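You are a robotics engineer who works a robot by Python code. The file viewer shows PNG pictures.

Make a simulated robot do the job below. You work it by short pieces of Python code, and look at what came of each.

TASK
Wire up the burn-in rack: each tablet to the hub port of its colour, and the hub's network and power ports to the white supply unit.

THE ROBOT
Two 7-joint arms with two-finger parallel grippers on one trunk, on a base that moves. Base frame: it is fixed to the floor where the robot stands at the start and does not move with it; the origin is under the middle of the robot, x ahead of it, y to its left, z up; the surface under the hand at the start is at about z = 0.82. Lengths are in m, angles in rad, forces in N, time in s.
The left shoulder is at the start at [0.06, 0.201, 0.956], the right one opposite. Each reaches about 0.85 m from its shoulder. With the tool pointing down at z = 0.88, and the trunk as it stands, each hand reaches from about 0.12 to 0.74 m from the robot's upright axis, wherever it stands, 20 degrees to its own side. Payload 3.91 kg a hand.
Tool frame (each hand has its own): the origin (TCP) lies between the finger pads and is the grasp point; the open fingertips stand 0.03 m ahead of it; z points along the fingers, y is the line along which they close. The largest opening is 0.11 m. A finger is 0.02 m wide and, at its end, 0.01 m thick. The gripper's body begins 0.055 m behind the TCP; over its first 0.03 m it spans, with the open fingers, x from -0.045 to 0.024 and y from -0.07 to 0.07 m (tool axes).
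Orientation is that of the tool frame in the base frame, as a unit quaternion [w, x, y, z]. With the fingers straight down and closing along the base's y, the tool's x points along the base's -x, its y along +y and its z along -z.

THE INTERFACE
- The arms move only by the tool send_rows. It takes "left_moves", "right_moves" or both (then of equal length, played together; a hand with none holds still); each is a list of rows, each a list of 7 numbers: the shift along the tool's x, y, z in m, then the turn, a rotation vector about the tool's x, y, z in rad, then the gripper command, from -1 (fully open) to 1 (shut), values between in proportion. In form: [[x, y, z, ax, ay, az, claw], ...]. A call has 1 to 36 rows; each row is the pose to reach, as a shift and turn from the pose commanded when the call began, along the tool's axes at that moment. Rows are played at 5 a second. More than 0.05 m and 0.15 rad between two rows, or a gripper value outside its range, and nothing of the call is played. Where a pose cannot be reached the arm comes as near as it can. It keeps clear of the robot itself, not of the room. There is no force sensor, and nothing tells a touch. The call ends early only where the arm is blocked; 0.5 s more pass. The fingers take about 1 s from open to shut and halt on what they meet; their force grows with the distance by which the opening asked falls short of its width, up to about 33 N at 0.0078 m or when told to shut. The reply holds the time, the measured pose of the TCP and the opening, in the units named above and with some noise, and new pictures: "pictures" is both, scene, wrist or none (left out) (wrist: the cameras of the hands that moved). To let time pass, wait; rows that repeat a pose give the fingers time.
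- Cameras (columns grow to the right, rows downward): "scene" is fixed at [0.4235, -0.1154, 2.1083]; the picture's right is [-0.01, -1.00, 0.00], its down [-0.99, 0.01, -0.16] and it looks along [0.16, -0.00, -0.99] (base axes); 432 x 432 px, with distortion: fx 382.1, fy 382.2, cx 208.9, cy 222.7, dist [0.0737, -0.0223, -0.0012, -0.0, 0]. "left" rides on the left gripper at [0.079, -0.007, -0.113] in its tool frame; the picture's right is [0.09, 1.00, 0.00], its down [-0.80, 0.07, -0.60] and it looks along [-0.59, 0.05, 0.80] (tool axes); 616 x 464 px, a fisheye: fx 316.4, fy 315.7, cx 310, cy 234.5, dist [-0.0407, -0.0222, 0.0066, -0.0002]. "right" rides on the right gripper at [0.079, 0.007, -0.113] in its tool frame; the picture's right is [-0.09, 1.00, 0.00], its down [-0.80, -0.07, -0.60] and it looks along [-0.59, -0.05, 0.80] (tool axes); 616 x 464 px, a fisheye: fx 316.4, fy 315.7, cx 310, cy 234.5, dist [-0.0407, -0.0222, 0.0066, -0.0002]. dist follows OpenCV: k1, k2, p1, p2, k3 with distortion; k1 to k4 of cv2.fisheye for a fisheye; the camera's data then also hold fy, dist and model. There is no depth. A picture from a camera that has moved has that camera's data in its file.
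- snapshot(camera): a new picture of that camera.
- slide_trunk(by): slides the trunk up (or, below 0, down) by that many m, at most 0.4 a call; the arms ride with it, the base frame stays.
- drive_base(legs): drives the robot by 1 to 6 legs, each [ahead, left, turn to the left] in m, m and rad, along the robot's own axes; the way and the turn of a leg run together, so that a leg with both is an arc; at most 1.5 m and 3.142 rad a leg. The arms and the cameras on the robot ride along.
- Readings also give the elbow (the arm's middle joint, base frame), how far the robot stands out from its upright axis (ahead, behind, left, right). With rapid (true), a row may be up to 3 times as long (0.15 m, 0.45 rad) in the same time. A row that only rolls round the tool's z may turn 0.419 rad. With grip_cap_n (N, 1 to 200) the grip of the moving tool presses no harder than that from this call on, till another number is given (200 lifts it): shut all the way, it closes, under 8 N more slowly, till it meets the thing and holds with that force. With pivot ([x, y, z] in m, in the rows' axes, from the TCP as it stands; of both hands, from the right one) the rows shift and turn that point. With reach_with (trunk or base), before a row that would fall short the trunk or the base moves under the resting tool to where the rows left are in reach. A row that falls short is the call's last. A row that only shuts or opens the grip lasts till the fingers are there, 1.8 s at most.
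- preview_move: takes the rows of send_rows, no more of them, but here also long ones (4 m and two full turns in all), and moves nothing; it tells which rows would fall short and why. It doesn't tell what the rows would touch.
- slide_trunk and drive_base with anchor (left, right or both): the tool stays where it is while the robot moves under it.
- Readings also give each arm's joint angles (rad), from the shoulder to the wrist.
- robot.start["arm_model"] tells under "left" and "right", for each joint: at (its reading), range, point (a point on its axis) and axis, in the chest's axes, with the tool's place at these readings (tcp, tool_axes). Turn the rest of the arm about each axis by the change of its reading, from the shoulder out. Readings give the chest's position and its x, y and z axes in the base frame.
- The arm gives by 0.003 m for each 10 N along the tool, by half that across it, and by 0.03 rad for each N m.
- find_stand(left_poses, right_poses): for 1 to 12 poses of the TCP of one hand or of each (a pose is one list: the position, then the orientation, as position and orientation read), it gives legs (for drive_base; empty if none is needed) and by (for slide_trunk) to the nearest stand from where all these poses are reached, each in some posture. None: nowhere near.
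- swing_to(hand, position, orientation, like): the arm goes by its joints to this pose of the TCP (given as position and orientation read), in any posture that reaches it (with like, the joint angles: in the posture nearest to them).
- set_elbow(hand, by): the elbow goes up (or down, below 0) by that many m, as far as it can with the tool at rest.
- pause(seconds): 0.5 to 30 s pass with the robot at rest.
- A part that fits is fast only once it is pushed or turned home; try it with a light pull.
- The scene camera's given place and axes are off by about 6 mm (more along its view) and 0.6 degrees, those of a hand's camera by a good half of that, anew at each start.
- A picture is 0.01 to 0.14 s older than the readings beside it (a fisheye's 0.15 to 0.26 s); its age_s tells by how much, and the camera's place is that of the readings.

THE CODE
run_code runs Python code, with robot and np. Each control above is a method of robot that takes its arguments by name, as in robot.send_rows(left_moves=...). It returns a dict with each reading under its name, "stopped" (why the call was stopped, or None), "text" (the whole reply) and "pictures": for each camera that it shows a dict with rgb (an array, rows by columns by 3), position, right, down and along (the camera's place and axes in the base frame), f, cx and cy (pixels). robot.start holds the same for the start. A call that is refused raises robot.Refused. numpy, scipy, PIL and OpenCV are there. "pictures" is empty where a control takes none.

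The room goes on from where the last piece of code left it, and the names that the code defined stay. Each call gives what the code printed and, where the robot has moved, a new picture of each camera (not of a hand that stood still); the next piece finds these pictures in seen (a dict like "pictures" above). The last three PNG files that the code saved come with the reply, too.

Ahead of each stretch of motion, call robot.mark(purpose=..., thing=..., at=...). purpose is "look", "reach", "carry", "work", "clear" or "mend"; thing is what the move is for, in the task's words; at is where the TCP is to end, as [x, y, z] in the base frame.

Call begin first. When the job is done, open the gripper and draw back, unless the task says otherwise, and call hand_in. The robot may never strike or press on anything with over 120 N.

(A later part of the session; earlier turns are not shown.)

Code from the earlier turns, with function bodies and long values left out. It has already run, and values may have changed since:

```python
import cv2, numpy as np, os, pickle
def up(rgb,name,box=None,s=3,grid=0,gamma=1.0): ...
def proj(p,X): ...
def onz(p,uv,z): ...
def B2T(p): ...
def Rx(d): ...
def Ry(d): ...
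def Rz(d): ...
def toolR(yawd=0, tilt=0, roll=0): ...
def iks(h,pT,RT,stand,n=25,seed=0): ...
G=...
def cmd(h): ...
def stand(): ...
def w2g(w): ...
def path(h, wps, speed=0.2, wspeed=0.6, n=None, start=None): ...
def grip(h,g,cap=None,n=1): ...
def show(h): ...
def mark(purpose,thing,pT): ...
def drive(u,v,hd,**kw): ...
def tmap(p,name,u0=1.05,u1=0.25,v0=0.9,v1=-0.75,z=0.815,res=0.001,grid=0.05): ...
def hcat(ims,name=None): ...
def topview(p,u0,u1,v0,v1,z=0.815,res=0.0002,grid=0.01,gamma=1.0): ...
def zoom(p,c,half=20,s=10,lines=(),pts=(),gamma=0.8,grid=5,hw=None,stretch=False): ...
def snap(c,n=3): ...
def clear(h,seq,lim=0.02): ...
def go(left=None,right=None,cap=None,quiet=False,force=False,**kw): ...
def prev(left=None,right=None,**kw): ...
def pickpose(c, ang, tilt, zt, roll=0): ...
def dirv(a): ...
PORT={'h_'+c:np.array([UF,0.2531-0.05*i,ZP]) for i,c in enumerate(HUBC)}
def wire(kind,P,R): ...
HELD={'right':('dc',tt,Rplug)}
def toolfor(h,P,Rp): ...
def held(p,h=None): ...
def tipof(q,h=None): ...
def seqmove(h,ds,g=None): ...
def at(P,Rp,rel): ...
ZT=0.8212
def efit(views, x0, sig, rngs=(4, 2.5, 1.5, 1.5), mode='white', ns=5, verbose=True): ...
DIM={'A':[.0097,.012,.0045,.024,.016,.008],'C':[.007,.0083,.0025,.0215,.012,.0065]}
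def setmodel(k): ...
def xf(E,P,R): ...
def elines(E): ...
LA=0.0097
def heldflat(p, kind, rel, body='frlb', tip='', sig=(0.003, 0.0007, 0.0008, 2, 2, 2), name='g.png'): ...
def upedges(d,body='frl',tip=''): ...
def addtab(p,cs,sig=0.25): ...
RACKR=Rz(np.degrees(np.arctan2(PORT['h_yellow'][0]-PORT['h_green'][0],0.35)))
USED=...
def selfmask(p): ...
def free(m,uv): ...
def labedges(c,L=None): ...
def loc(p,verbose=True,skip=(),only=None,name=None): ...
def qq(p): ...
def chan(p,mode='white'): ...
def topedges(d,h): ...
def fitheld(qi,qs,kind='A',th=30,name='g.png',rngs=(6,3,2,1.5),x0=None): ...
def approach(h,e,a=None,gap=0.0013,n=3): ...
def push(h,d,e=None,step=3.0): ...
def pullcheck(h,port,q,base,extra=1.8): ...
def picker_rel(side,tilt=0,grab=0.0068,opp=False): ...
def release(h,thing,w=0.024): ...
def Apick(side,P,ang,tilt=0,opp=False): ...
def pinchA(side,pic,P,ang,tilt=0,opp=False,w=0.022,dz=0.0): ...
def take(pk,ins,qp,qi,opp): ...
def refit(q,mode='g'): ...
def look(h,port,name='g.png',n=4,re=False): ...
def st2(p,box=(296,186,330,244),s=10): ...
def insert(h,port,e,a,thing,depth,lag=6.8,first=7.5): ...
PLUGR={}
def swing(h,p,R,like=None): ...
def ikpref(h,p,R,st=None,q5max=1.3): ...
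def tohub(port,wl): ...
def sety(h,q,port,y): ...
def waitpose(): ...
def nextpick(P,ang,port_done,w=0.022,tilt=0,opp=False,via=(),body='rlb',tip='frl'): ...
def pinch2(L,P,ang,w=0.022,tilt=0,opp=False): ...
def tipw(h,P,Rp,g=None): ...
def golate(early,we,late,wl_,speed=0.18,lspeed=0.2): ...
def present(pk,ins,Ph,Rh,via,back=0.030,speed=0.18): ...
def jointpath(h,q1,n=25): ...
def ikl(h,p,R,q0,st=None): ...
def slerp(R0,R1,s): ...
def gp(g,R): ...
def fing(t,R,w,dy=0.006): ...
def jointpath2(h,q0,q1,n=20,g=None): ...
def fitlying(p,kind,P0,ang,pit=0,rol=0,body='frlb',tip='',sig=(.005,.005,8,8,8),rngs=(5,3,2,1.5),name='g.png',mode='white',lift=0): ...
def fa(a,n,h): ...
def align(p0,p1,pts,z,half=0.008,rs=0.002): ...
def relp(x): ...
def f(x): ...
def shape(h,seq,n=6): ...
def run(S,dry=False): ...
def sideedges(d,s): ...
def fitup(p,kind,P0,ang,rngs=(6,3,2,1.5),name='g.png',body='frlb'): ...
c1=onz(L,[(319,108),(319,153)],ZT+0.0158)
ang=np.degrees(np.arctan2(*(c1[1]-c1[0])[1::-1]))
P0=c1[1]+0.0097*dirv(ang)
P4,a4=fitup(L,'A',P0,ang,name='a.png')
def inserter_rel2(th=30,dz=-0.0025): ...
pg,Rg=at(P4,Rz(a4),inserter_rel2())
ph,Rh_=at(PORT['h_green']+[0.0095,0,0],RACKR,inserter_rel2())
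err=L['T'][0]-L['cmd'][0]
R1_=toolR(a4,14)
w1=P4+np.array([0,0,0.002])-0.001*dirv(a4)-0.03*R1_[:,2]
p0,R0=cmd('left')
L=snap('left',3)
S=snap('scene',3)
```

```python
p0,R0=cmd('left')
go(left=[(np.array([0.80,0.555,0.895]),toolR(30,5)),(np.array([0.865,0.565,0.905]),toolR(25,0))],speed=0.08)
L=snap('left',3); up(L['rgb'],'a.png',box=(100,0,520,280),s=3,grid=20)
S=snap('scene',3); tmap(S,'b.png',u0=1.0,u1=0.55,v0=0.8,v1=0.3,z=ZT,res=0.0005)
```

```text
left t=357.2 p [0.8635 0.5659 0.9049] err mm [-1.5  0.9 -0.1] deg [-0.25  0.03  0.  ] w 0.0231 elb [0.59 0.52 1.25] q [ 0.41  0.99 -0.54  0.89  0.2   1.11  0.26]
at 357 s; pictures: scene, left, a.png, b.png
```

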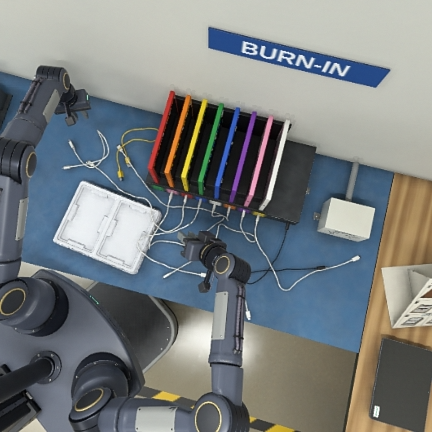

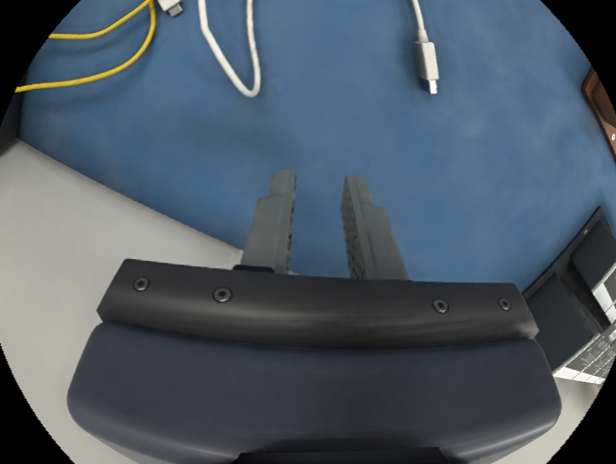

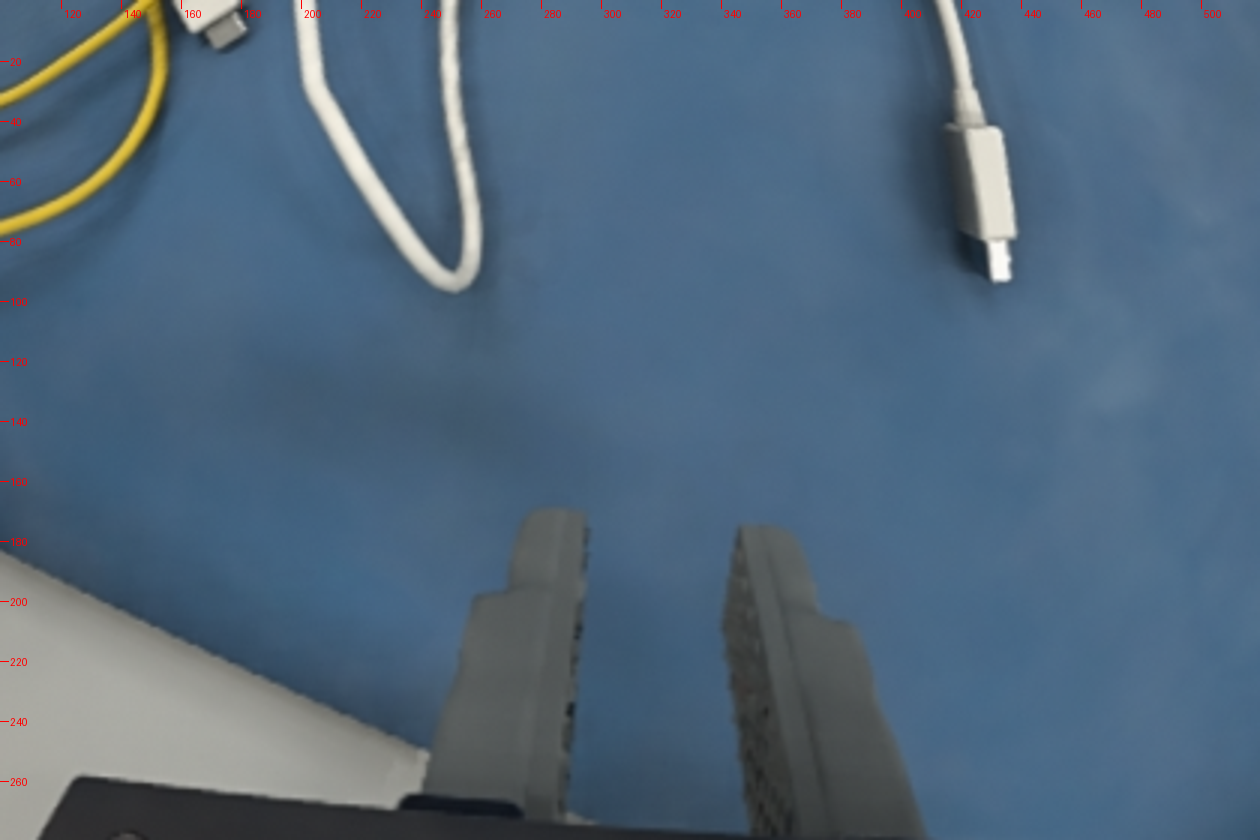

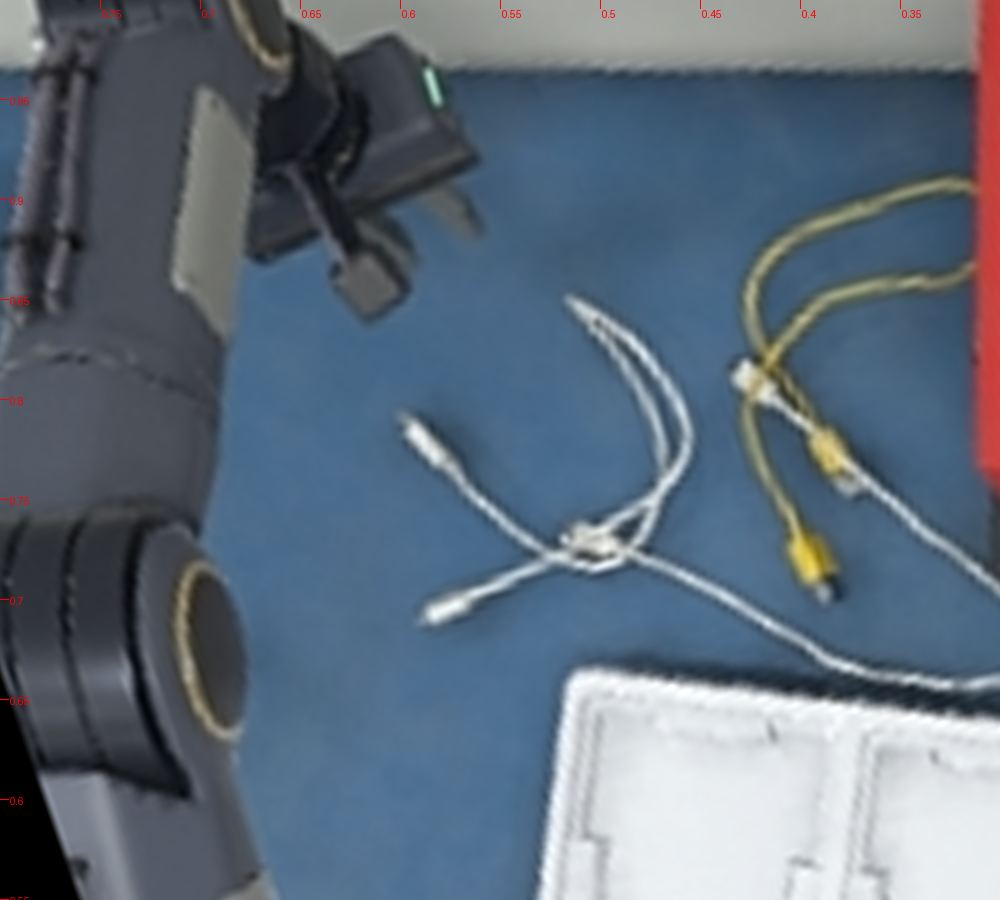

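```python
c1=onz(L,[(426,42),(431,78)],ZT+0.0158); ang=np.degrees(np.arctan2(*(c1[1]-c1[0])[1::-1])); P0=c1[1]+0.0097*dirv(ang); print(c1,ang)
P4,a4=fitup(L,'A',P0,ang,name='a.png')
pg,Rg=at(P4,Rz(a4),inserter_rel2())
mark('reach','USB-A plug of the last white cable',pg)
go(left=[(pg+[0.025,0.005,0.05],toolR(a4,15)),(pg+[0,0,0.021],Rg,w2g(0.024))],speed=0.1)
L=snap('left',4); P4,a4=fitup(L,'A',P4,a4,name='b.png')
```

```text
[[0.767  0.5784 0.837 ]
 [0.7837 0.5934 0.837 ]] 41.99375608516954
fit [ 0.7905  0.6011 42.8416 -0.4149] sd [0.0003 0.0004 1.244  0.6388] n 20 edge res {'0.0': -0.23, '0.1': -0.38, '0.2': -0.39, '0.3': -0.38}
left t=359.1 p [0.7617 0.5763 0.8752] err mm [-2.1 -0.1  1.6] deg [ 0.14 -0.    0.46] w 0.0231 elb [0.53 0.4  1.31] q [-0.09  0.96 -0.96  1.77  0.18  0.13  0.74]
fit [ 0.7916  0.6031 43.0381 -0.0655] sd [0.0004 0.0004 1.3745 0.4985] n 16 edge res {'0.0': 0.05, '0.1': -0.08, '0.2': -0.16, '0.3': 0.45}
at 359 s; pictures: scene, left, a.png, b.png
```

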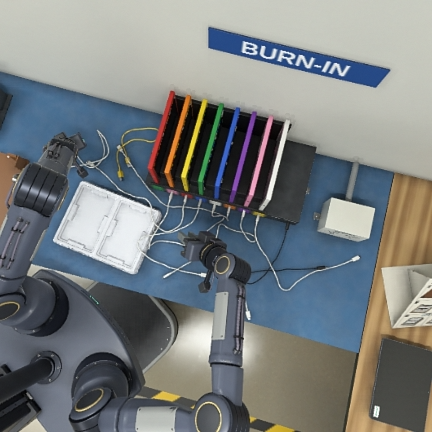

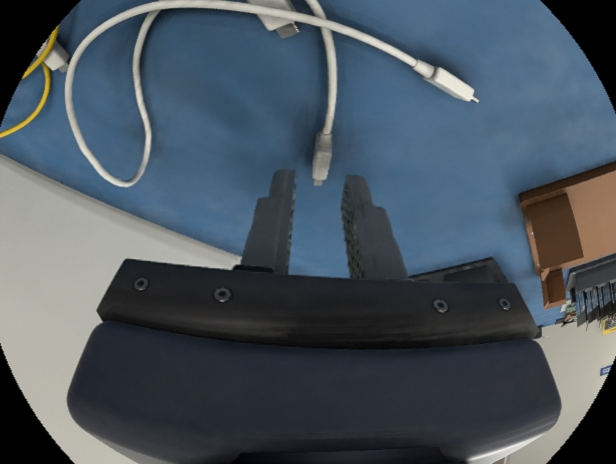

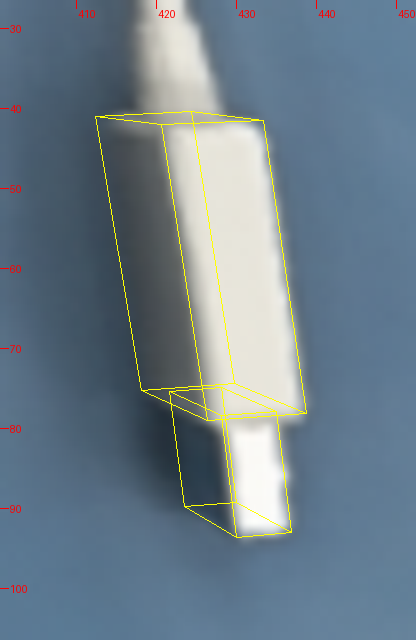

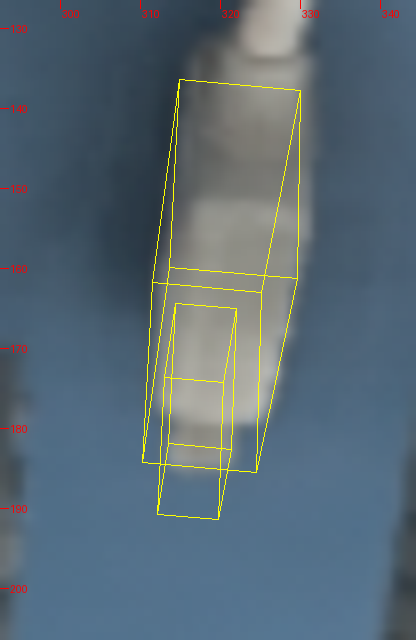

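```python
P4=np.array([0.7905,0.6011,ZT+0.0079])-0.0015*dirv(43); a4=43
pg,Rg=at(P4,Rz(a4),inserter_rel2()); err=L['T'][0]-L['cmd'][0]; print(err)
pc=pg-err+[0,0,-0.0005]
go(left=[(pc,Rg,w2g(0.018))],speed=0.05); grip('left',1.0)
HELD['left']=('A',Rg.T@(P4-pg),Rg.T@Rz(a4))
L=snap('left',4); Pw,Rw=tipof(L)
zoom(L,proj(L,Pw-0.016*Rw[:,0])[0],40,8,hw=30,lines=held(L),grid=10,gamma=0.6).save('b.png')
```

```text
[-0.0009 -0.0004  0.0008]
clear:  left {'finger-table': (np.float64(-0.9), 2)}
left t=360.2 p [0.7626 0.5745 0.8514] err mm [-1.1 -1.1  0.1] deg [0.19 0.02 0.08] w 0.0181 elb [0.54 0.4  1.28] q [-0.05  1.02 -0.93  1.75  0.2   0.1   0.75]
left t=361.2 p [0.7625 0.5741 0.8516] err mm [-1.2 -1.5  0.3] deg [0.24 0.18 0.12] w 0.0066 elb [0.55 0.4  1.29] q [-0.05  1.02 -0.93  1.74  0.2   0.1   0.75]
at 361 s; pictures: scene, left, b.png
```

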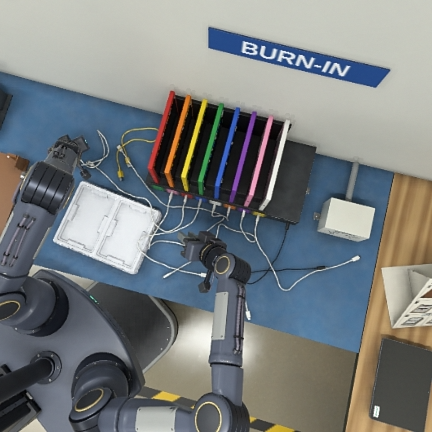

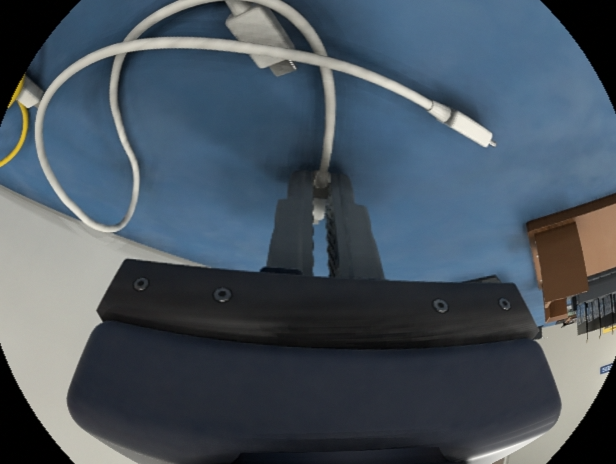

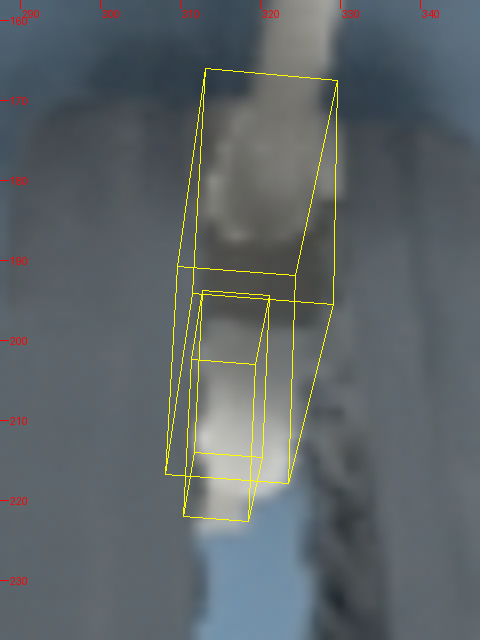

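```python
k,tt,Rt=HELD['left']; HELD['left']=(k,tt+0.0018*Rt[:,0],Rt)
p0,R0=cmd('left')
up_=[(p0+[0,0,0.08],R0),tipw('left',(0.83,0.60,1.15),Rz(30)@Ry(-10)),tipw('left',(0.85,0.63,1.42),Rz(15)@Ry(-25))]
a=shape('left',path('left',up_,speed=0.2),5); run({'left':a},True)
```

```text
20 rows: every row is in reach  left {'finger-table': (np.float64(1.6), 0)}
at 361 s; pictures: scene
```

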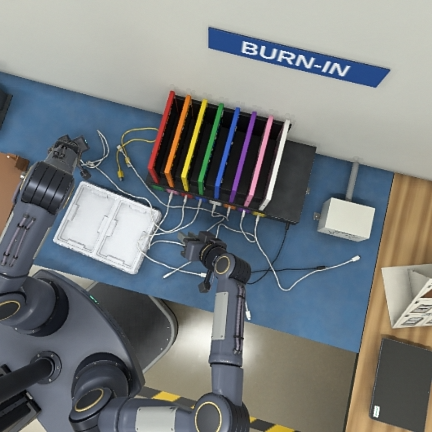

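```python
mark('carry','USB-A plug of the last white cable, lifting its cable free',up_[-1][0])
a=shape('left',path('left',up_,speed=0.17),5); run({'left':a})
S=snap('scene',1); L=snap('left',1); Rr=snap('right',1)
tmap(S,'a.png',u0=1.15,u1=0.45,v0=1.0,v1=0.2,z=ZT,res=0.0008); up(Rr['rgb'],'c.png',box=(280,40,616,340),s=3,grid=50)
```

```text
left {'finger-table': (np.float64(1.1), 0)}
left t=366.3 p [0.8079 0.6189 1.4262] err mm [0.9 0.4 1. ] deg [-0.3   0.16  0.34] w 0.0066 elb [0.35 0.54 1.44] q [-0.85  0.21 -1.52  1.01 -0.22  0.96  0.18]
at 367 s; pictures: scene, left, a.png, c.png
```

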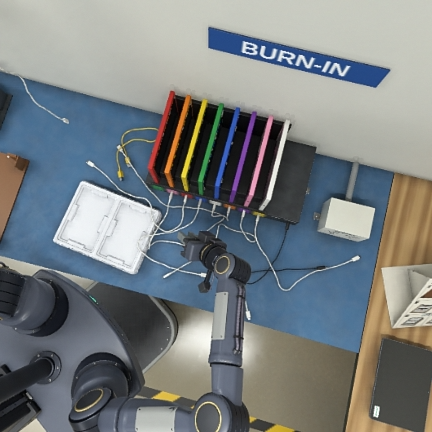

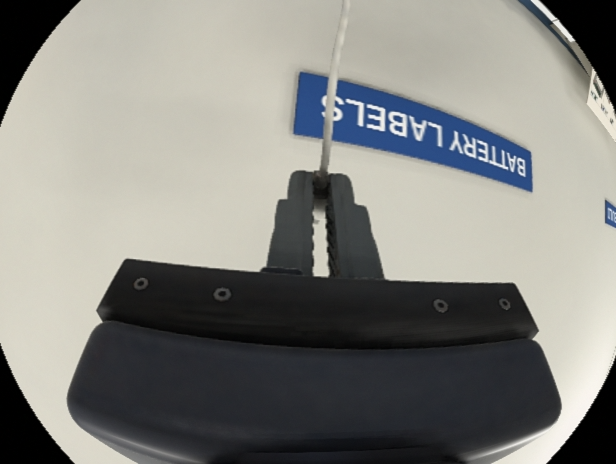

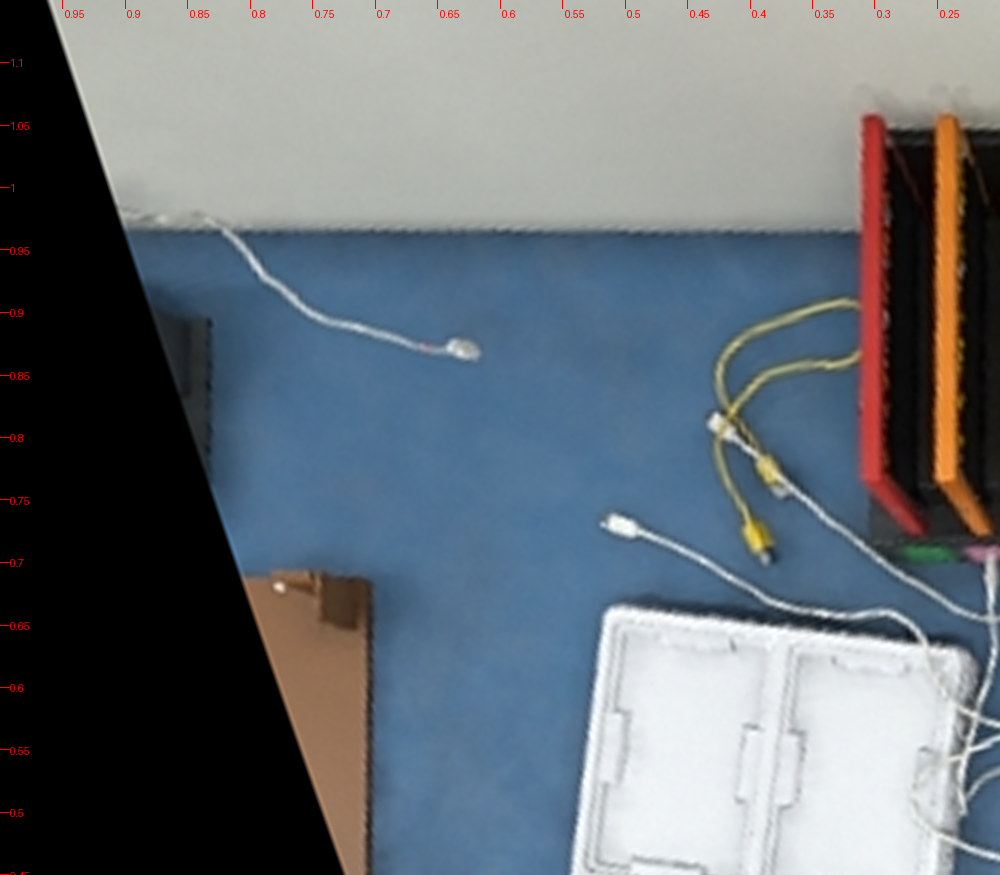

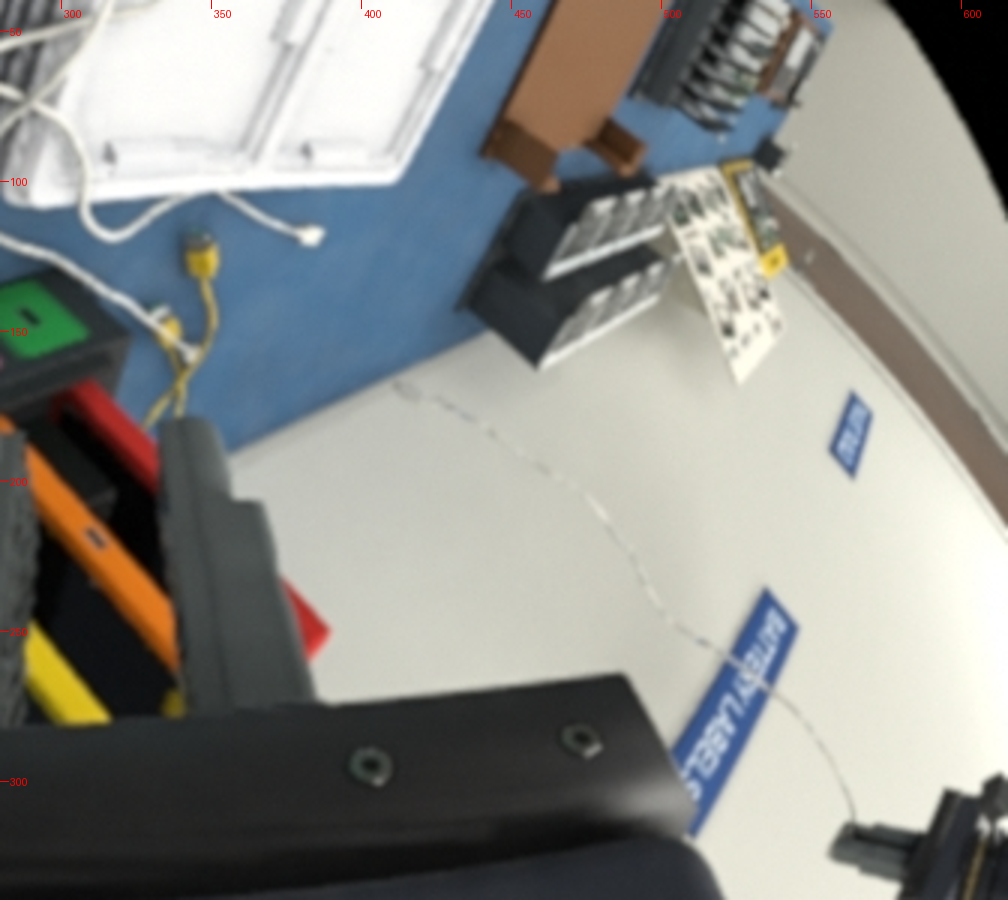

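```python
PLUGR.clear()
wl=[tipw('left',(0.82,0.63,1.35),Rz(12)@Ry(-22)),tipw('left',(0.745,0.53,1.22),Rz(8)@Ry(-12)),tipw('left',(0.682,0.36,1.05),Rz(3)@Ry(-3)),tipw('left',(0.682,0.262,0.925),RACKR),tipw('left',PORT['h_green']-[0.007,0,0],RACKR)]
a=shape('left',path('left',wl,speed=0.18),4)
mark('carry','USB-A plug to the green hub port',toolfor('left',PORT['h_green']+[0.009,0,0],RACKR)[0])
run({'left':a})
qi=loc(snap('left',5)); qs=loc(snap('right',6)); Pw,Rw=tipof(qi)
hcat([zoom(qs,proj(qs,Pw-0.01*Rw[:,0])[0],22,12,hw=24,lines=wire('A',Pw,Rw),grid=10),zoom(qs,proj(qs,Pw-0.01*Rw[:,0])[0],22,12,hw=24,grid=10)],'a.png')
zoom(qi,proj(qi,Pw-0.016*Rw[:,0])[0],40,8,hw=30,lines=held(qi),grid=10,gamma=0.6).save('b.png'); print((Pw-PORT['h_green'])*1e3)
```

```text
left {'finger-tray': (np.float64(17.6), 24)}
left t=373.5 p [0.655  0.256  0.8749] err mm [-0.7  1.4  1.4] deg [-0.04 -0.29  0.18] w 0.0066 elb [0.38 0.26 1.31] q [-0.76  1.16 -0.85  1.89  0.37  0.05  0.55]
loc 199 left tool-cmd [-0.71  0.13  1.06] [-0.05 -0.12  0.29] {'t_blue': 0.0} edges 54 med 0.13
loc 200 right tool-cmd [-1.02 -0.29 -1.25] [-0.16 -0.06  0.15] {'h_green': 0.7, 'lanh': 0.4, 't_orange': 0.2, 't_white': 0.2} edges 88 med 0.18
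[-7.662   0.3021  1.1394]
at 374 s; pictures: scene, left, a.png, b.png
```

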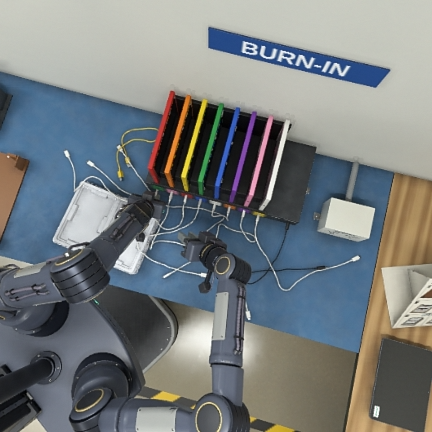

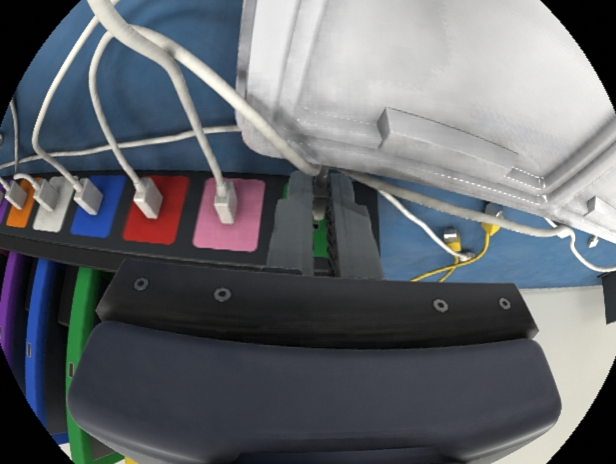

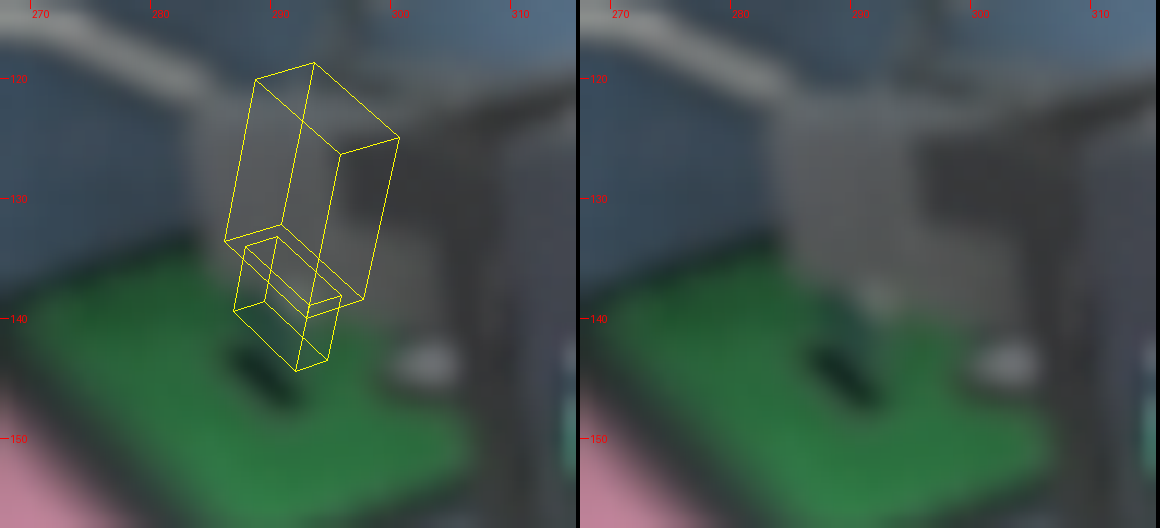

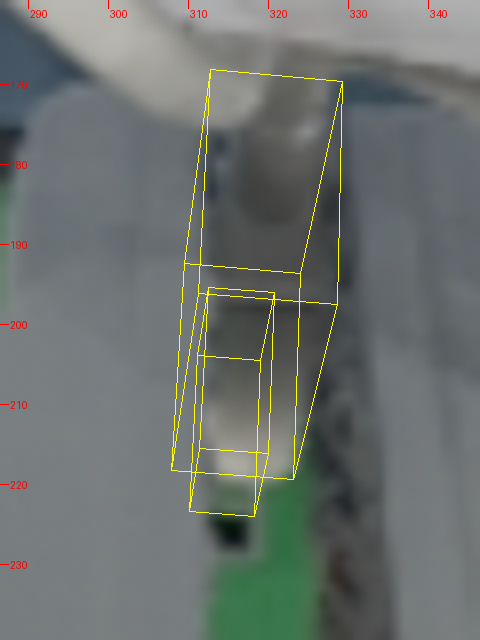

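```python
q,e,a=look('left','h_green',name=None)
q,e,base,ok=insert('left','h_green',e,a,'USB-A plug into the green hub port',9.5,lag=7.5,first=8)
if ok: q,e,a=pullcheck('left','h_green',q,base+0.4)
```

```text
pic 201 tip-port mm [-7.62  0.35  1.12] deg [-0.05 -0.11  0.28] tool-cmd [-0.7  0.2  1. ] slots 1 tilt [0.0012, -0.0021]
  pic 202 tip-port mm [-1.81 -0.11 -0.92] deg [ 0.02 -0.15  0.27] tool-cmd [-1.2  0.   0.1] slots 1 tilt [0.0012, -0.0022]
  pic 203 tip-port mm [-1.28  0.05  0.74] deg [-0.03 -0.14  0.31] tool-cmd [-1.2  0.1  0.8] slots 1 tilt [0.0012, -0.0021]
  pic 204 tip-port mm [2.43 0.41 0.11] deg [0.19 0.24 0.34] tool-cmd [-6.6  0.4  1.2] slots 1 tilt [0.0002, -0.0017]
  pic 205 tip-port mm [8.39 0.4  0.11] deg [0.39 0.72 0.32] tool-cmd [-9.6  0.3  1.5] slots 1 tilt [-0.0008, -0.0013]
  pic 206 tip-port mm [8.49 0.41 0.07] deg [ 0.19 -0.01  0.32] tool-cmd [0.8 0.4 1. ] slots 1 tilt [0.0012, -0.0021]
at 379 s; pictures: scene, left, g.png
```

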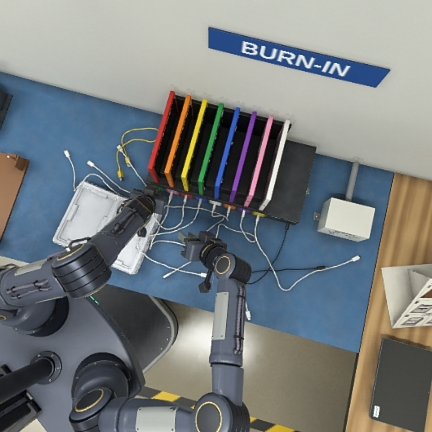

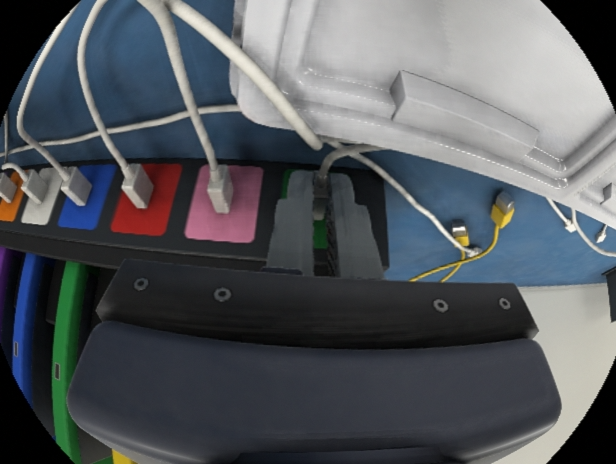

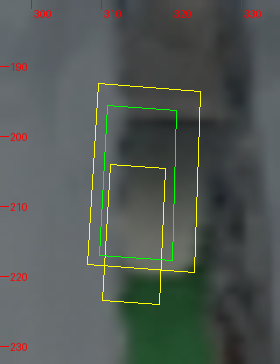

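```python
push('left',12.3,step=4); q,e,a=look('left','h_green',name=None)
seqmove('left',[RACKR@[x,0,0] for x in (-4,-8,-10.3)]); q,e,a=look('left','h_green',name=None)
```

```text
pic 207 tip-port mm [8.15 0.45 0.28] deg [0.33 0.8  0.26] tool-cmd [-11.5   0.4   1.8] slots 1 tilt [-0.0006, -0.0014]
  pic 208 tip-port mm [8.43 0.44 0.12] deg [0.17 0.24 0.25] tool-cmd [-1.1  0.5  1.2] slots 1 tilt [0.0012, -0.002]
at 380 s; pictures: scene
```

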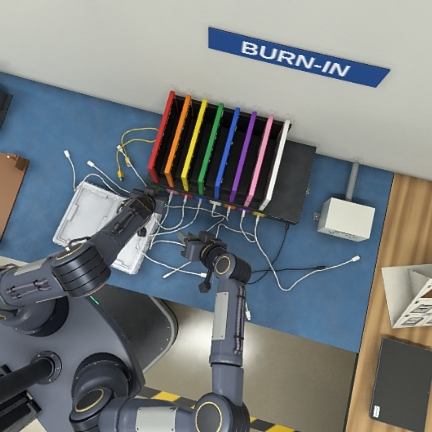

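```python
USED.add('h_green')
LC=DIM['C'][0]
def cpick_rel(th=27,m=0.002,deep=0.0012):
    # tool pose in the flat plug's frame (tip origin, z up)
    p,R=pickpose((-(LC+m+0.01*np.cos(np.radians(th))),0),0,th,-DIM['C'][5]/2-deep); return p,R
def flatins(h): return RACKR@Rx(-90 if h=='left' else 90)
CP={'white':((0.362,-0.146),-155),'pink':((0.553,-0.07),-100),'purple':((0.417,0.158),150),'blue':((0.462,0.01),-88),'green':((0.76,0.61),45),'yellow':((0.655,-0.445),-55),'orange':((0.82,0.435),45),'red':((0.735,0.523),70)}
def best(h,p,R,st,n=10):
    o=[x for x in iks(h,p,R,st,n=n) if x[2][2]>1.05]
    return o[0] if o else None
for st in [(0.12,0.05,0,1.114),(0.12,0.12,-10,1.114),(0.10,0.0,5,1.114)]:
    print(st)
    for c,(P,ang) in CP.items():
        s=c.ljust(7)
        for h in ('left','right'):
            a=best(h,*at([*P,ZT+0.00325],Rz(ang),cpick_rel()),st); b=best(h,*at(PORT['t_'+c],flatins(h),cpick_rel()),st)
            s+=' | %s pick %s ins %s'%(h,None if a is None else '%.2f'%a[0],None if b is None else '%.2f'%b[0])
        print(s)
print(G.r.keys())
```

```text
(0.12, 0.05, 0, 1.114)
white   | left pick 0.73 ins 0.80 | right pick 0.51 ins 0.79
pink    | left pick 0.90 ins 0.87 | right pick 0.76 ins 0.90
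purple  | left pick 0.43 ins 0.92 | right pick 0.89 ins 0.98
blue    | left pick 0.51 ins 0.92 | right pick 0.66 ins 0.94
green   | left pick 0.98 ins 0.98 | right pick None ins 0.90
yellow  | left pick None ins 0.92 | right pick 1.06 ins 0.86
orange  | left pick 0.90 ins 0.97 | right pick None ins 0.74
red     | left pick 1.00 ins 0.92 | right pick None ins 0.71
(0.12, 0.12, -10, 1.114)
white   | left pick 0.70 ins 0.44 | right pick 0.62 ins 0.73
pink    | left pick 0.91 ins 0.71 | right pick 0.77 ins 0.84
purple  | left pick 0.55 ins 0.87 | right pick 0.90 ins 0.90
blue    | left pick 0.51 ins 0.84 | right pick 0.72 ins 0.89
green   | left pick 1.16 ins 0.83 | right pick None ins 0.87
yellow  | left pick None ins 0.84 | right pick 1.08 ins 0.83
orange  | left pick 1.02 ins 0.88 | right pick None ins 0.78
red     | left pick 1.12 ins 0.91 | right pick None ins 0.73
(0.1, 0.0, 5, 1.114)
white   | left pick 0.76 ins 0.80 | right pick 0.56 ins 0.85
pink    | left pick 0.89 ins 0.85 | right pick 0.71 ins 0.95
purple  | left pick 0.37 ins 0.89 | right pick 0.85 ins 0.96
blue    | left pick 0.59 ins 0.92 | right pick 0.62 ins 0.94
green   | left pick 0.54 ins 0.92 | right pick None ins 0.87
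yellow  | left pick None ins 0.87 | right pick 1.00 ins 0.80
orange  | left pick 0.64 ins 0.89 | right pick None ins 0.74
red     | left pick 0.81 ins 0.85 | right pick None ins 0.69
dict_keys(['stopped', 'text', 'time_s', 'left_position', 'left_orientation', 'left_grip_width', 'left_joint angles', 'left_elbow', 'right_position', 'right_orientation', 'right_grip_width', 'right_joint angles', 'right_elbow', "left joints allow a turn about the tool's z of", 'trunk travel left (down, up)', 'robot x, y, heading', 'stands out', 'chest position', 'chest axes', 'pictures'])
at 380 s; pictures: none, as the robot has not moved
```

```python
stN=(0.115,0.04,0.0)
def fromnew(p,R,stN):
    s=stand(); A=Rz(s[2]-stN[2]); return np.array([s[0],s[1],0])+A@(np.array(p)-[stN[0],stN[1],0]),A@R
Ld=fromnew((0.52,0.12,1.06),toolR(-20,20),stN); Rd=fromnew((0.48,-0.25,1.06),toolR(0,20),stN); print(Ld[0],Rd[0],G.r['stands out'],G.r['robot x, y, heading'],B2T([*G.r['robot x, y, heading'][:2],0]),stand())
p0,R0=cmd('left')
wl=[(p0-0.035*R0[:,2]+[0,0,0.005],R0),(p0+[-0.06,0,0.11],slerp(R0,Ld[1],0.4)),Ld]
g0=G.grip['left']; G.grip['left']=w2g(0.022)
prev(left=wl,right=[Rd]); G.grip['left']=g0
```

```text
[0.5035 0.2252 1.06  ] [ 0.27   -0.0645  1.06  ] [0.584, 0.287, 0.298, 0.435] [0.2162, 0.3323, -0.843] [0.1189 0.3782 0.    ] [  0.1195   0.3767 -32.7003   1.1143]
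11 rows: every row is in reach  left {'finger-hub': (np.float64(10.8), 0), 'finger-tablets': (np.float64(16.0), 0)}
at 380 s; pictures: scene
```

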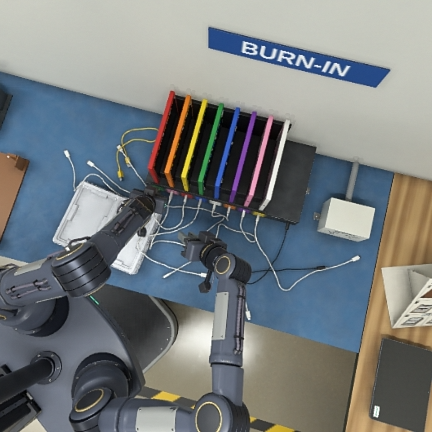

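```python
w=release('left','USB-A plug in the green hub port',0.022)
go(left=wl,right=[Rd])
mark('reach','tablet ends of the white cables',(0.52,0.12,1.06))
drive(*stN); show('left'); show('right')
S=snap('scene',5); tmap(S,'a.png',u0=1.0,u1=0.3,v0=0.75,v1=-0.55,z=ZT,res=0.001)
L=snap('left',4); Rr=snap('right',4); up(L['rgb'],'b.png',s=2,grid=50); up(Rr['rgb'],'c.png',s=2,grid=50)
```

```text
clear:  left {'finger-hub': (np.float64(10.8), 0), 'finger-tablets': (np.float64(16.0), 0)}
left t=384.2 p [0.5048 0.2259 1.0585] err mm [ 1.2  0.6 -1.5] deg [-0.03 -0.28 -0.04] w 0.0218 elb [0.32 0.48 1.45] q [-1.15  0.4  -0.83  2.09 -0.07  0.54  0.04]
right t=384.2 p [ 0.2693 -0.0621  1.06  ] err mm [-0.7  2.5 -0. ] deg [ 0.13 -0.09 -0.12] w 0.0215 elb [-0.01  0.1   1.44] q [ 0.59 -0.07  0.43  2.23 -0.43  0.6   0.09]
stand [ 0.1156  0.0392 -0.1563  1.1137]
left t=386.8 p [0.5222 0.1207 1.0592] err mm [0. 0. 0.] deg [0. 0. 0.] w 0.0218 elb [0.23 0.23 1.45] q [-1.16  0.4  -0.83  2.09 -0.07  0.54  0.04]
right t=386.8 p [ 0.4811 -0.2501  1.0609] err mm [0. 0. 0.] deg [0. 0. 0.] w 0.0215 elb [ 0.16 -0.27  1.44] q [ 0.59 -0.07  0.43  2.23 -0.43  0.6   0.09]
at 387 s; pictures: scene, right, left, a.png, b.png, c.png
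```

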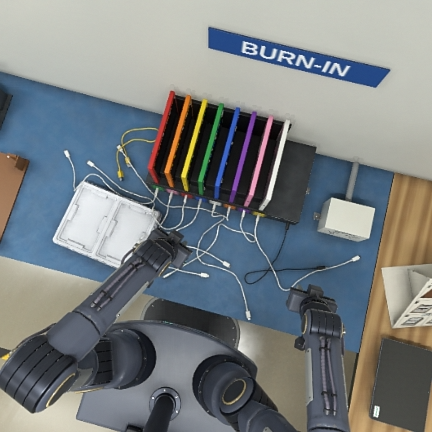

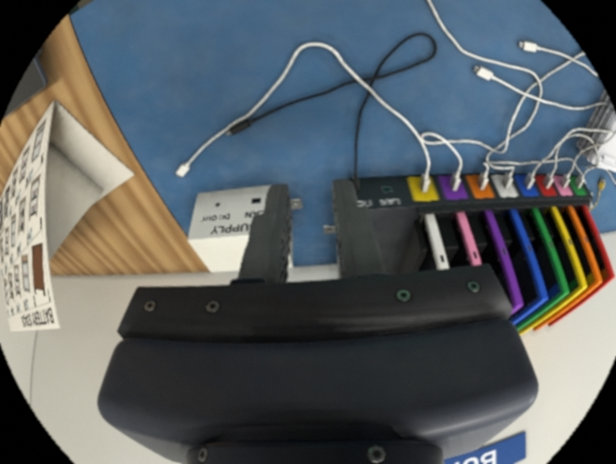

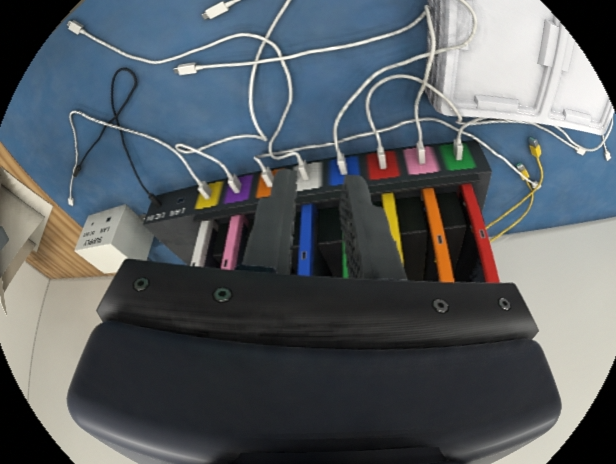

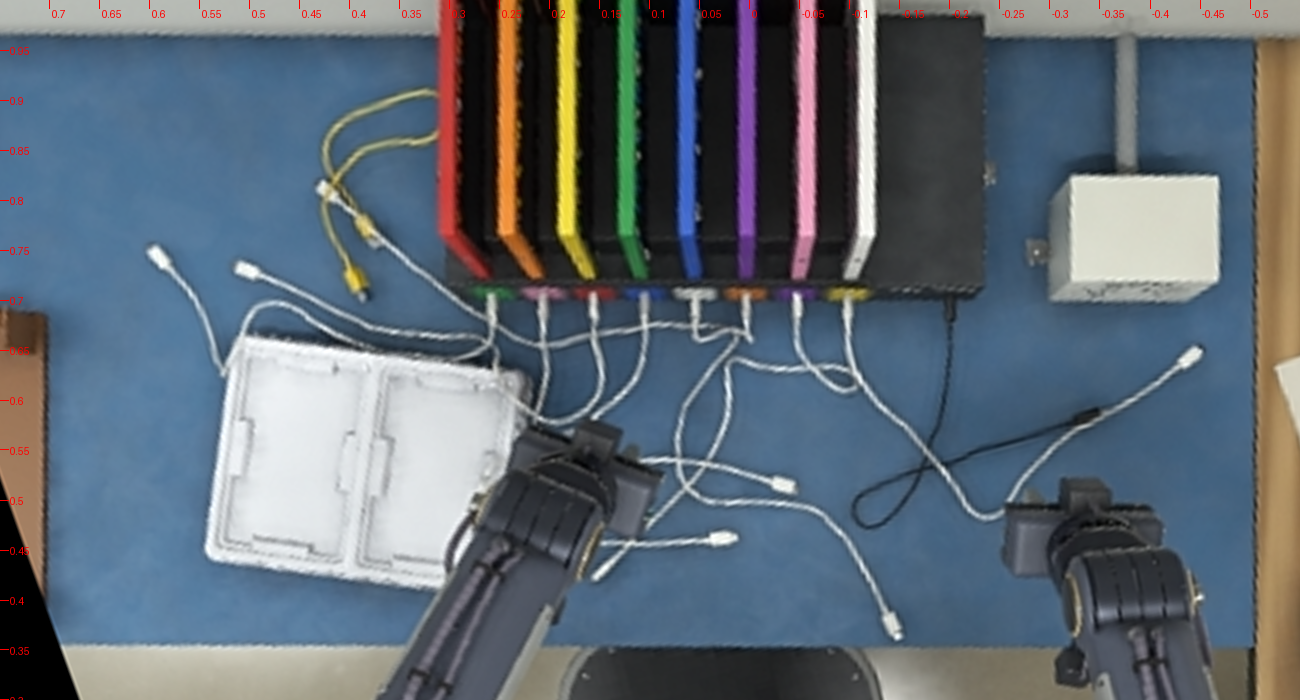

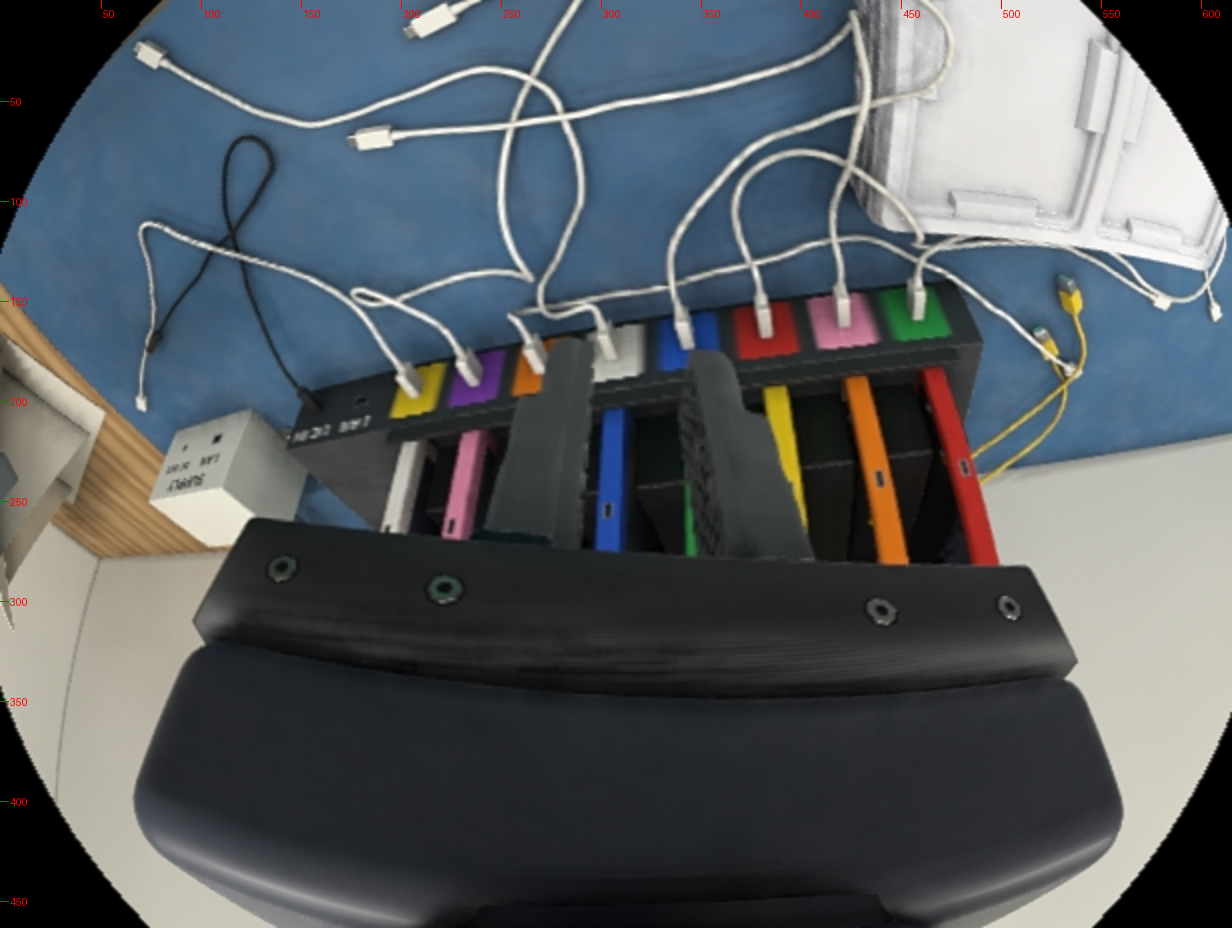

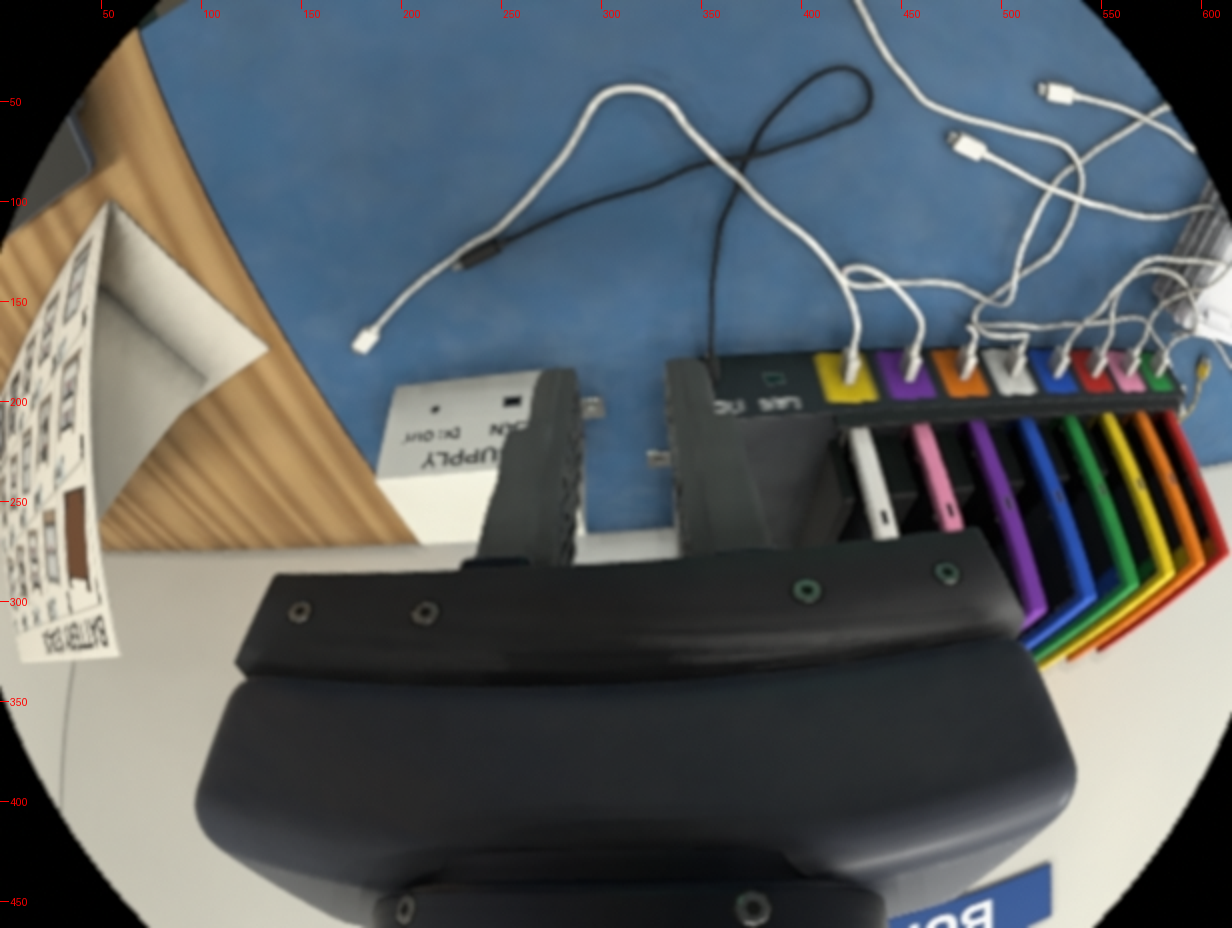

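```python
ql=loc(L); qr=loc(Rr)
topview(ql,0.62,0.34,0.25,-0.22,z=ZT+0.005,res=0.0004,grid=0.02).save('a.png')
topview(S,0.62,0.34,0.25,-0.22,z=ZT+0.005,res=0.0004,grid=0.02).save('b.png')
```

```text
loc 210 left tool-cmd [-0.67  0.61  1.38] [-0.06 -0.04  0.11] {'t_red': 0.1, 't_orange': 0.1, 't_blue': 0.1} edges 57 med 0.26
loc 211 right tool-cmd [-1.1   0.72  0.25] [-0.28  0.08  0.12] {'lanh': 0.5, 'dcout': 0.3, 't_blue': 1.1, 't_purple': 0.0} edges 20 med 0.23
at 387 s; pictures: a.png, b.png
```

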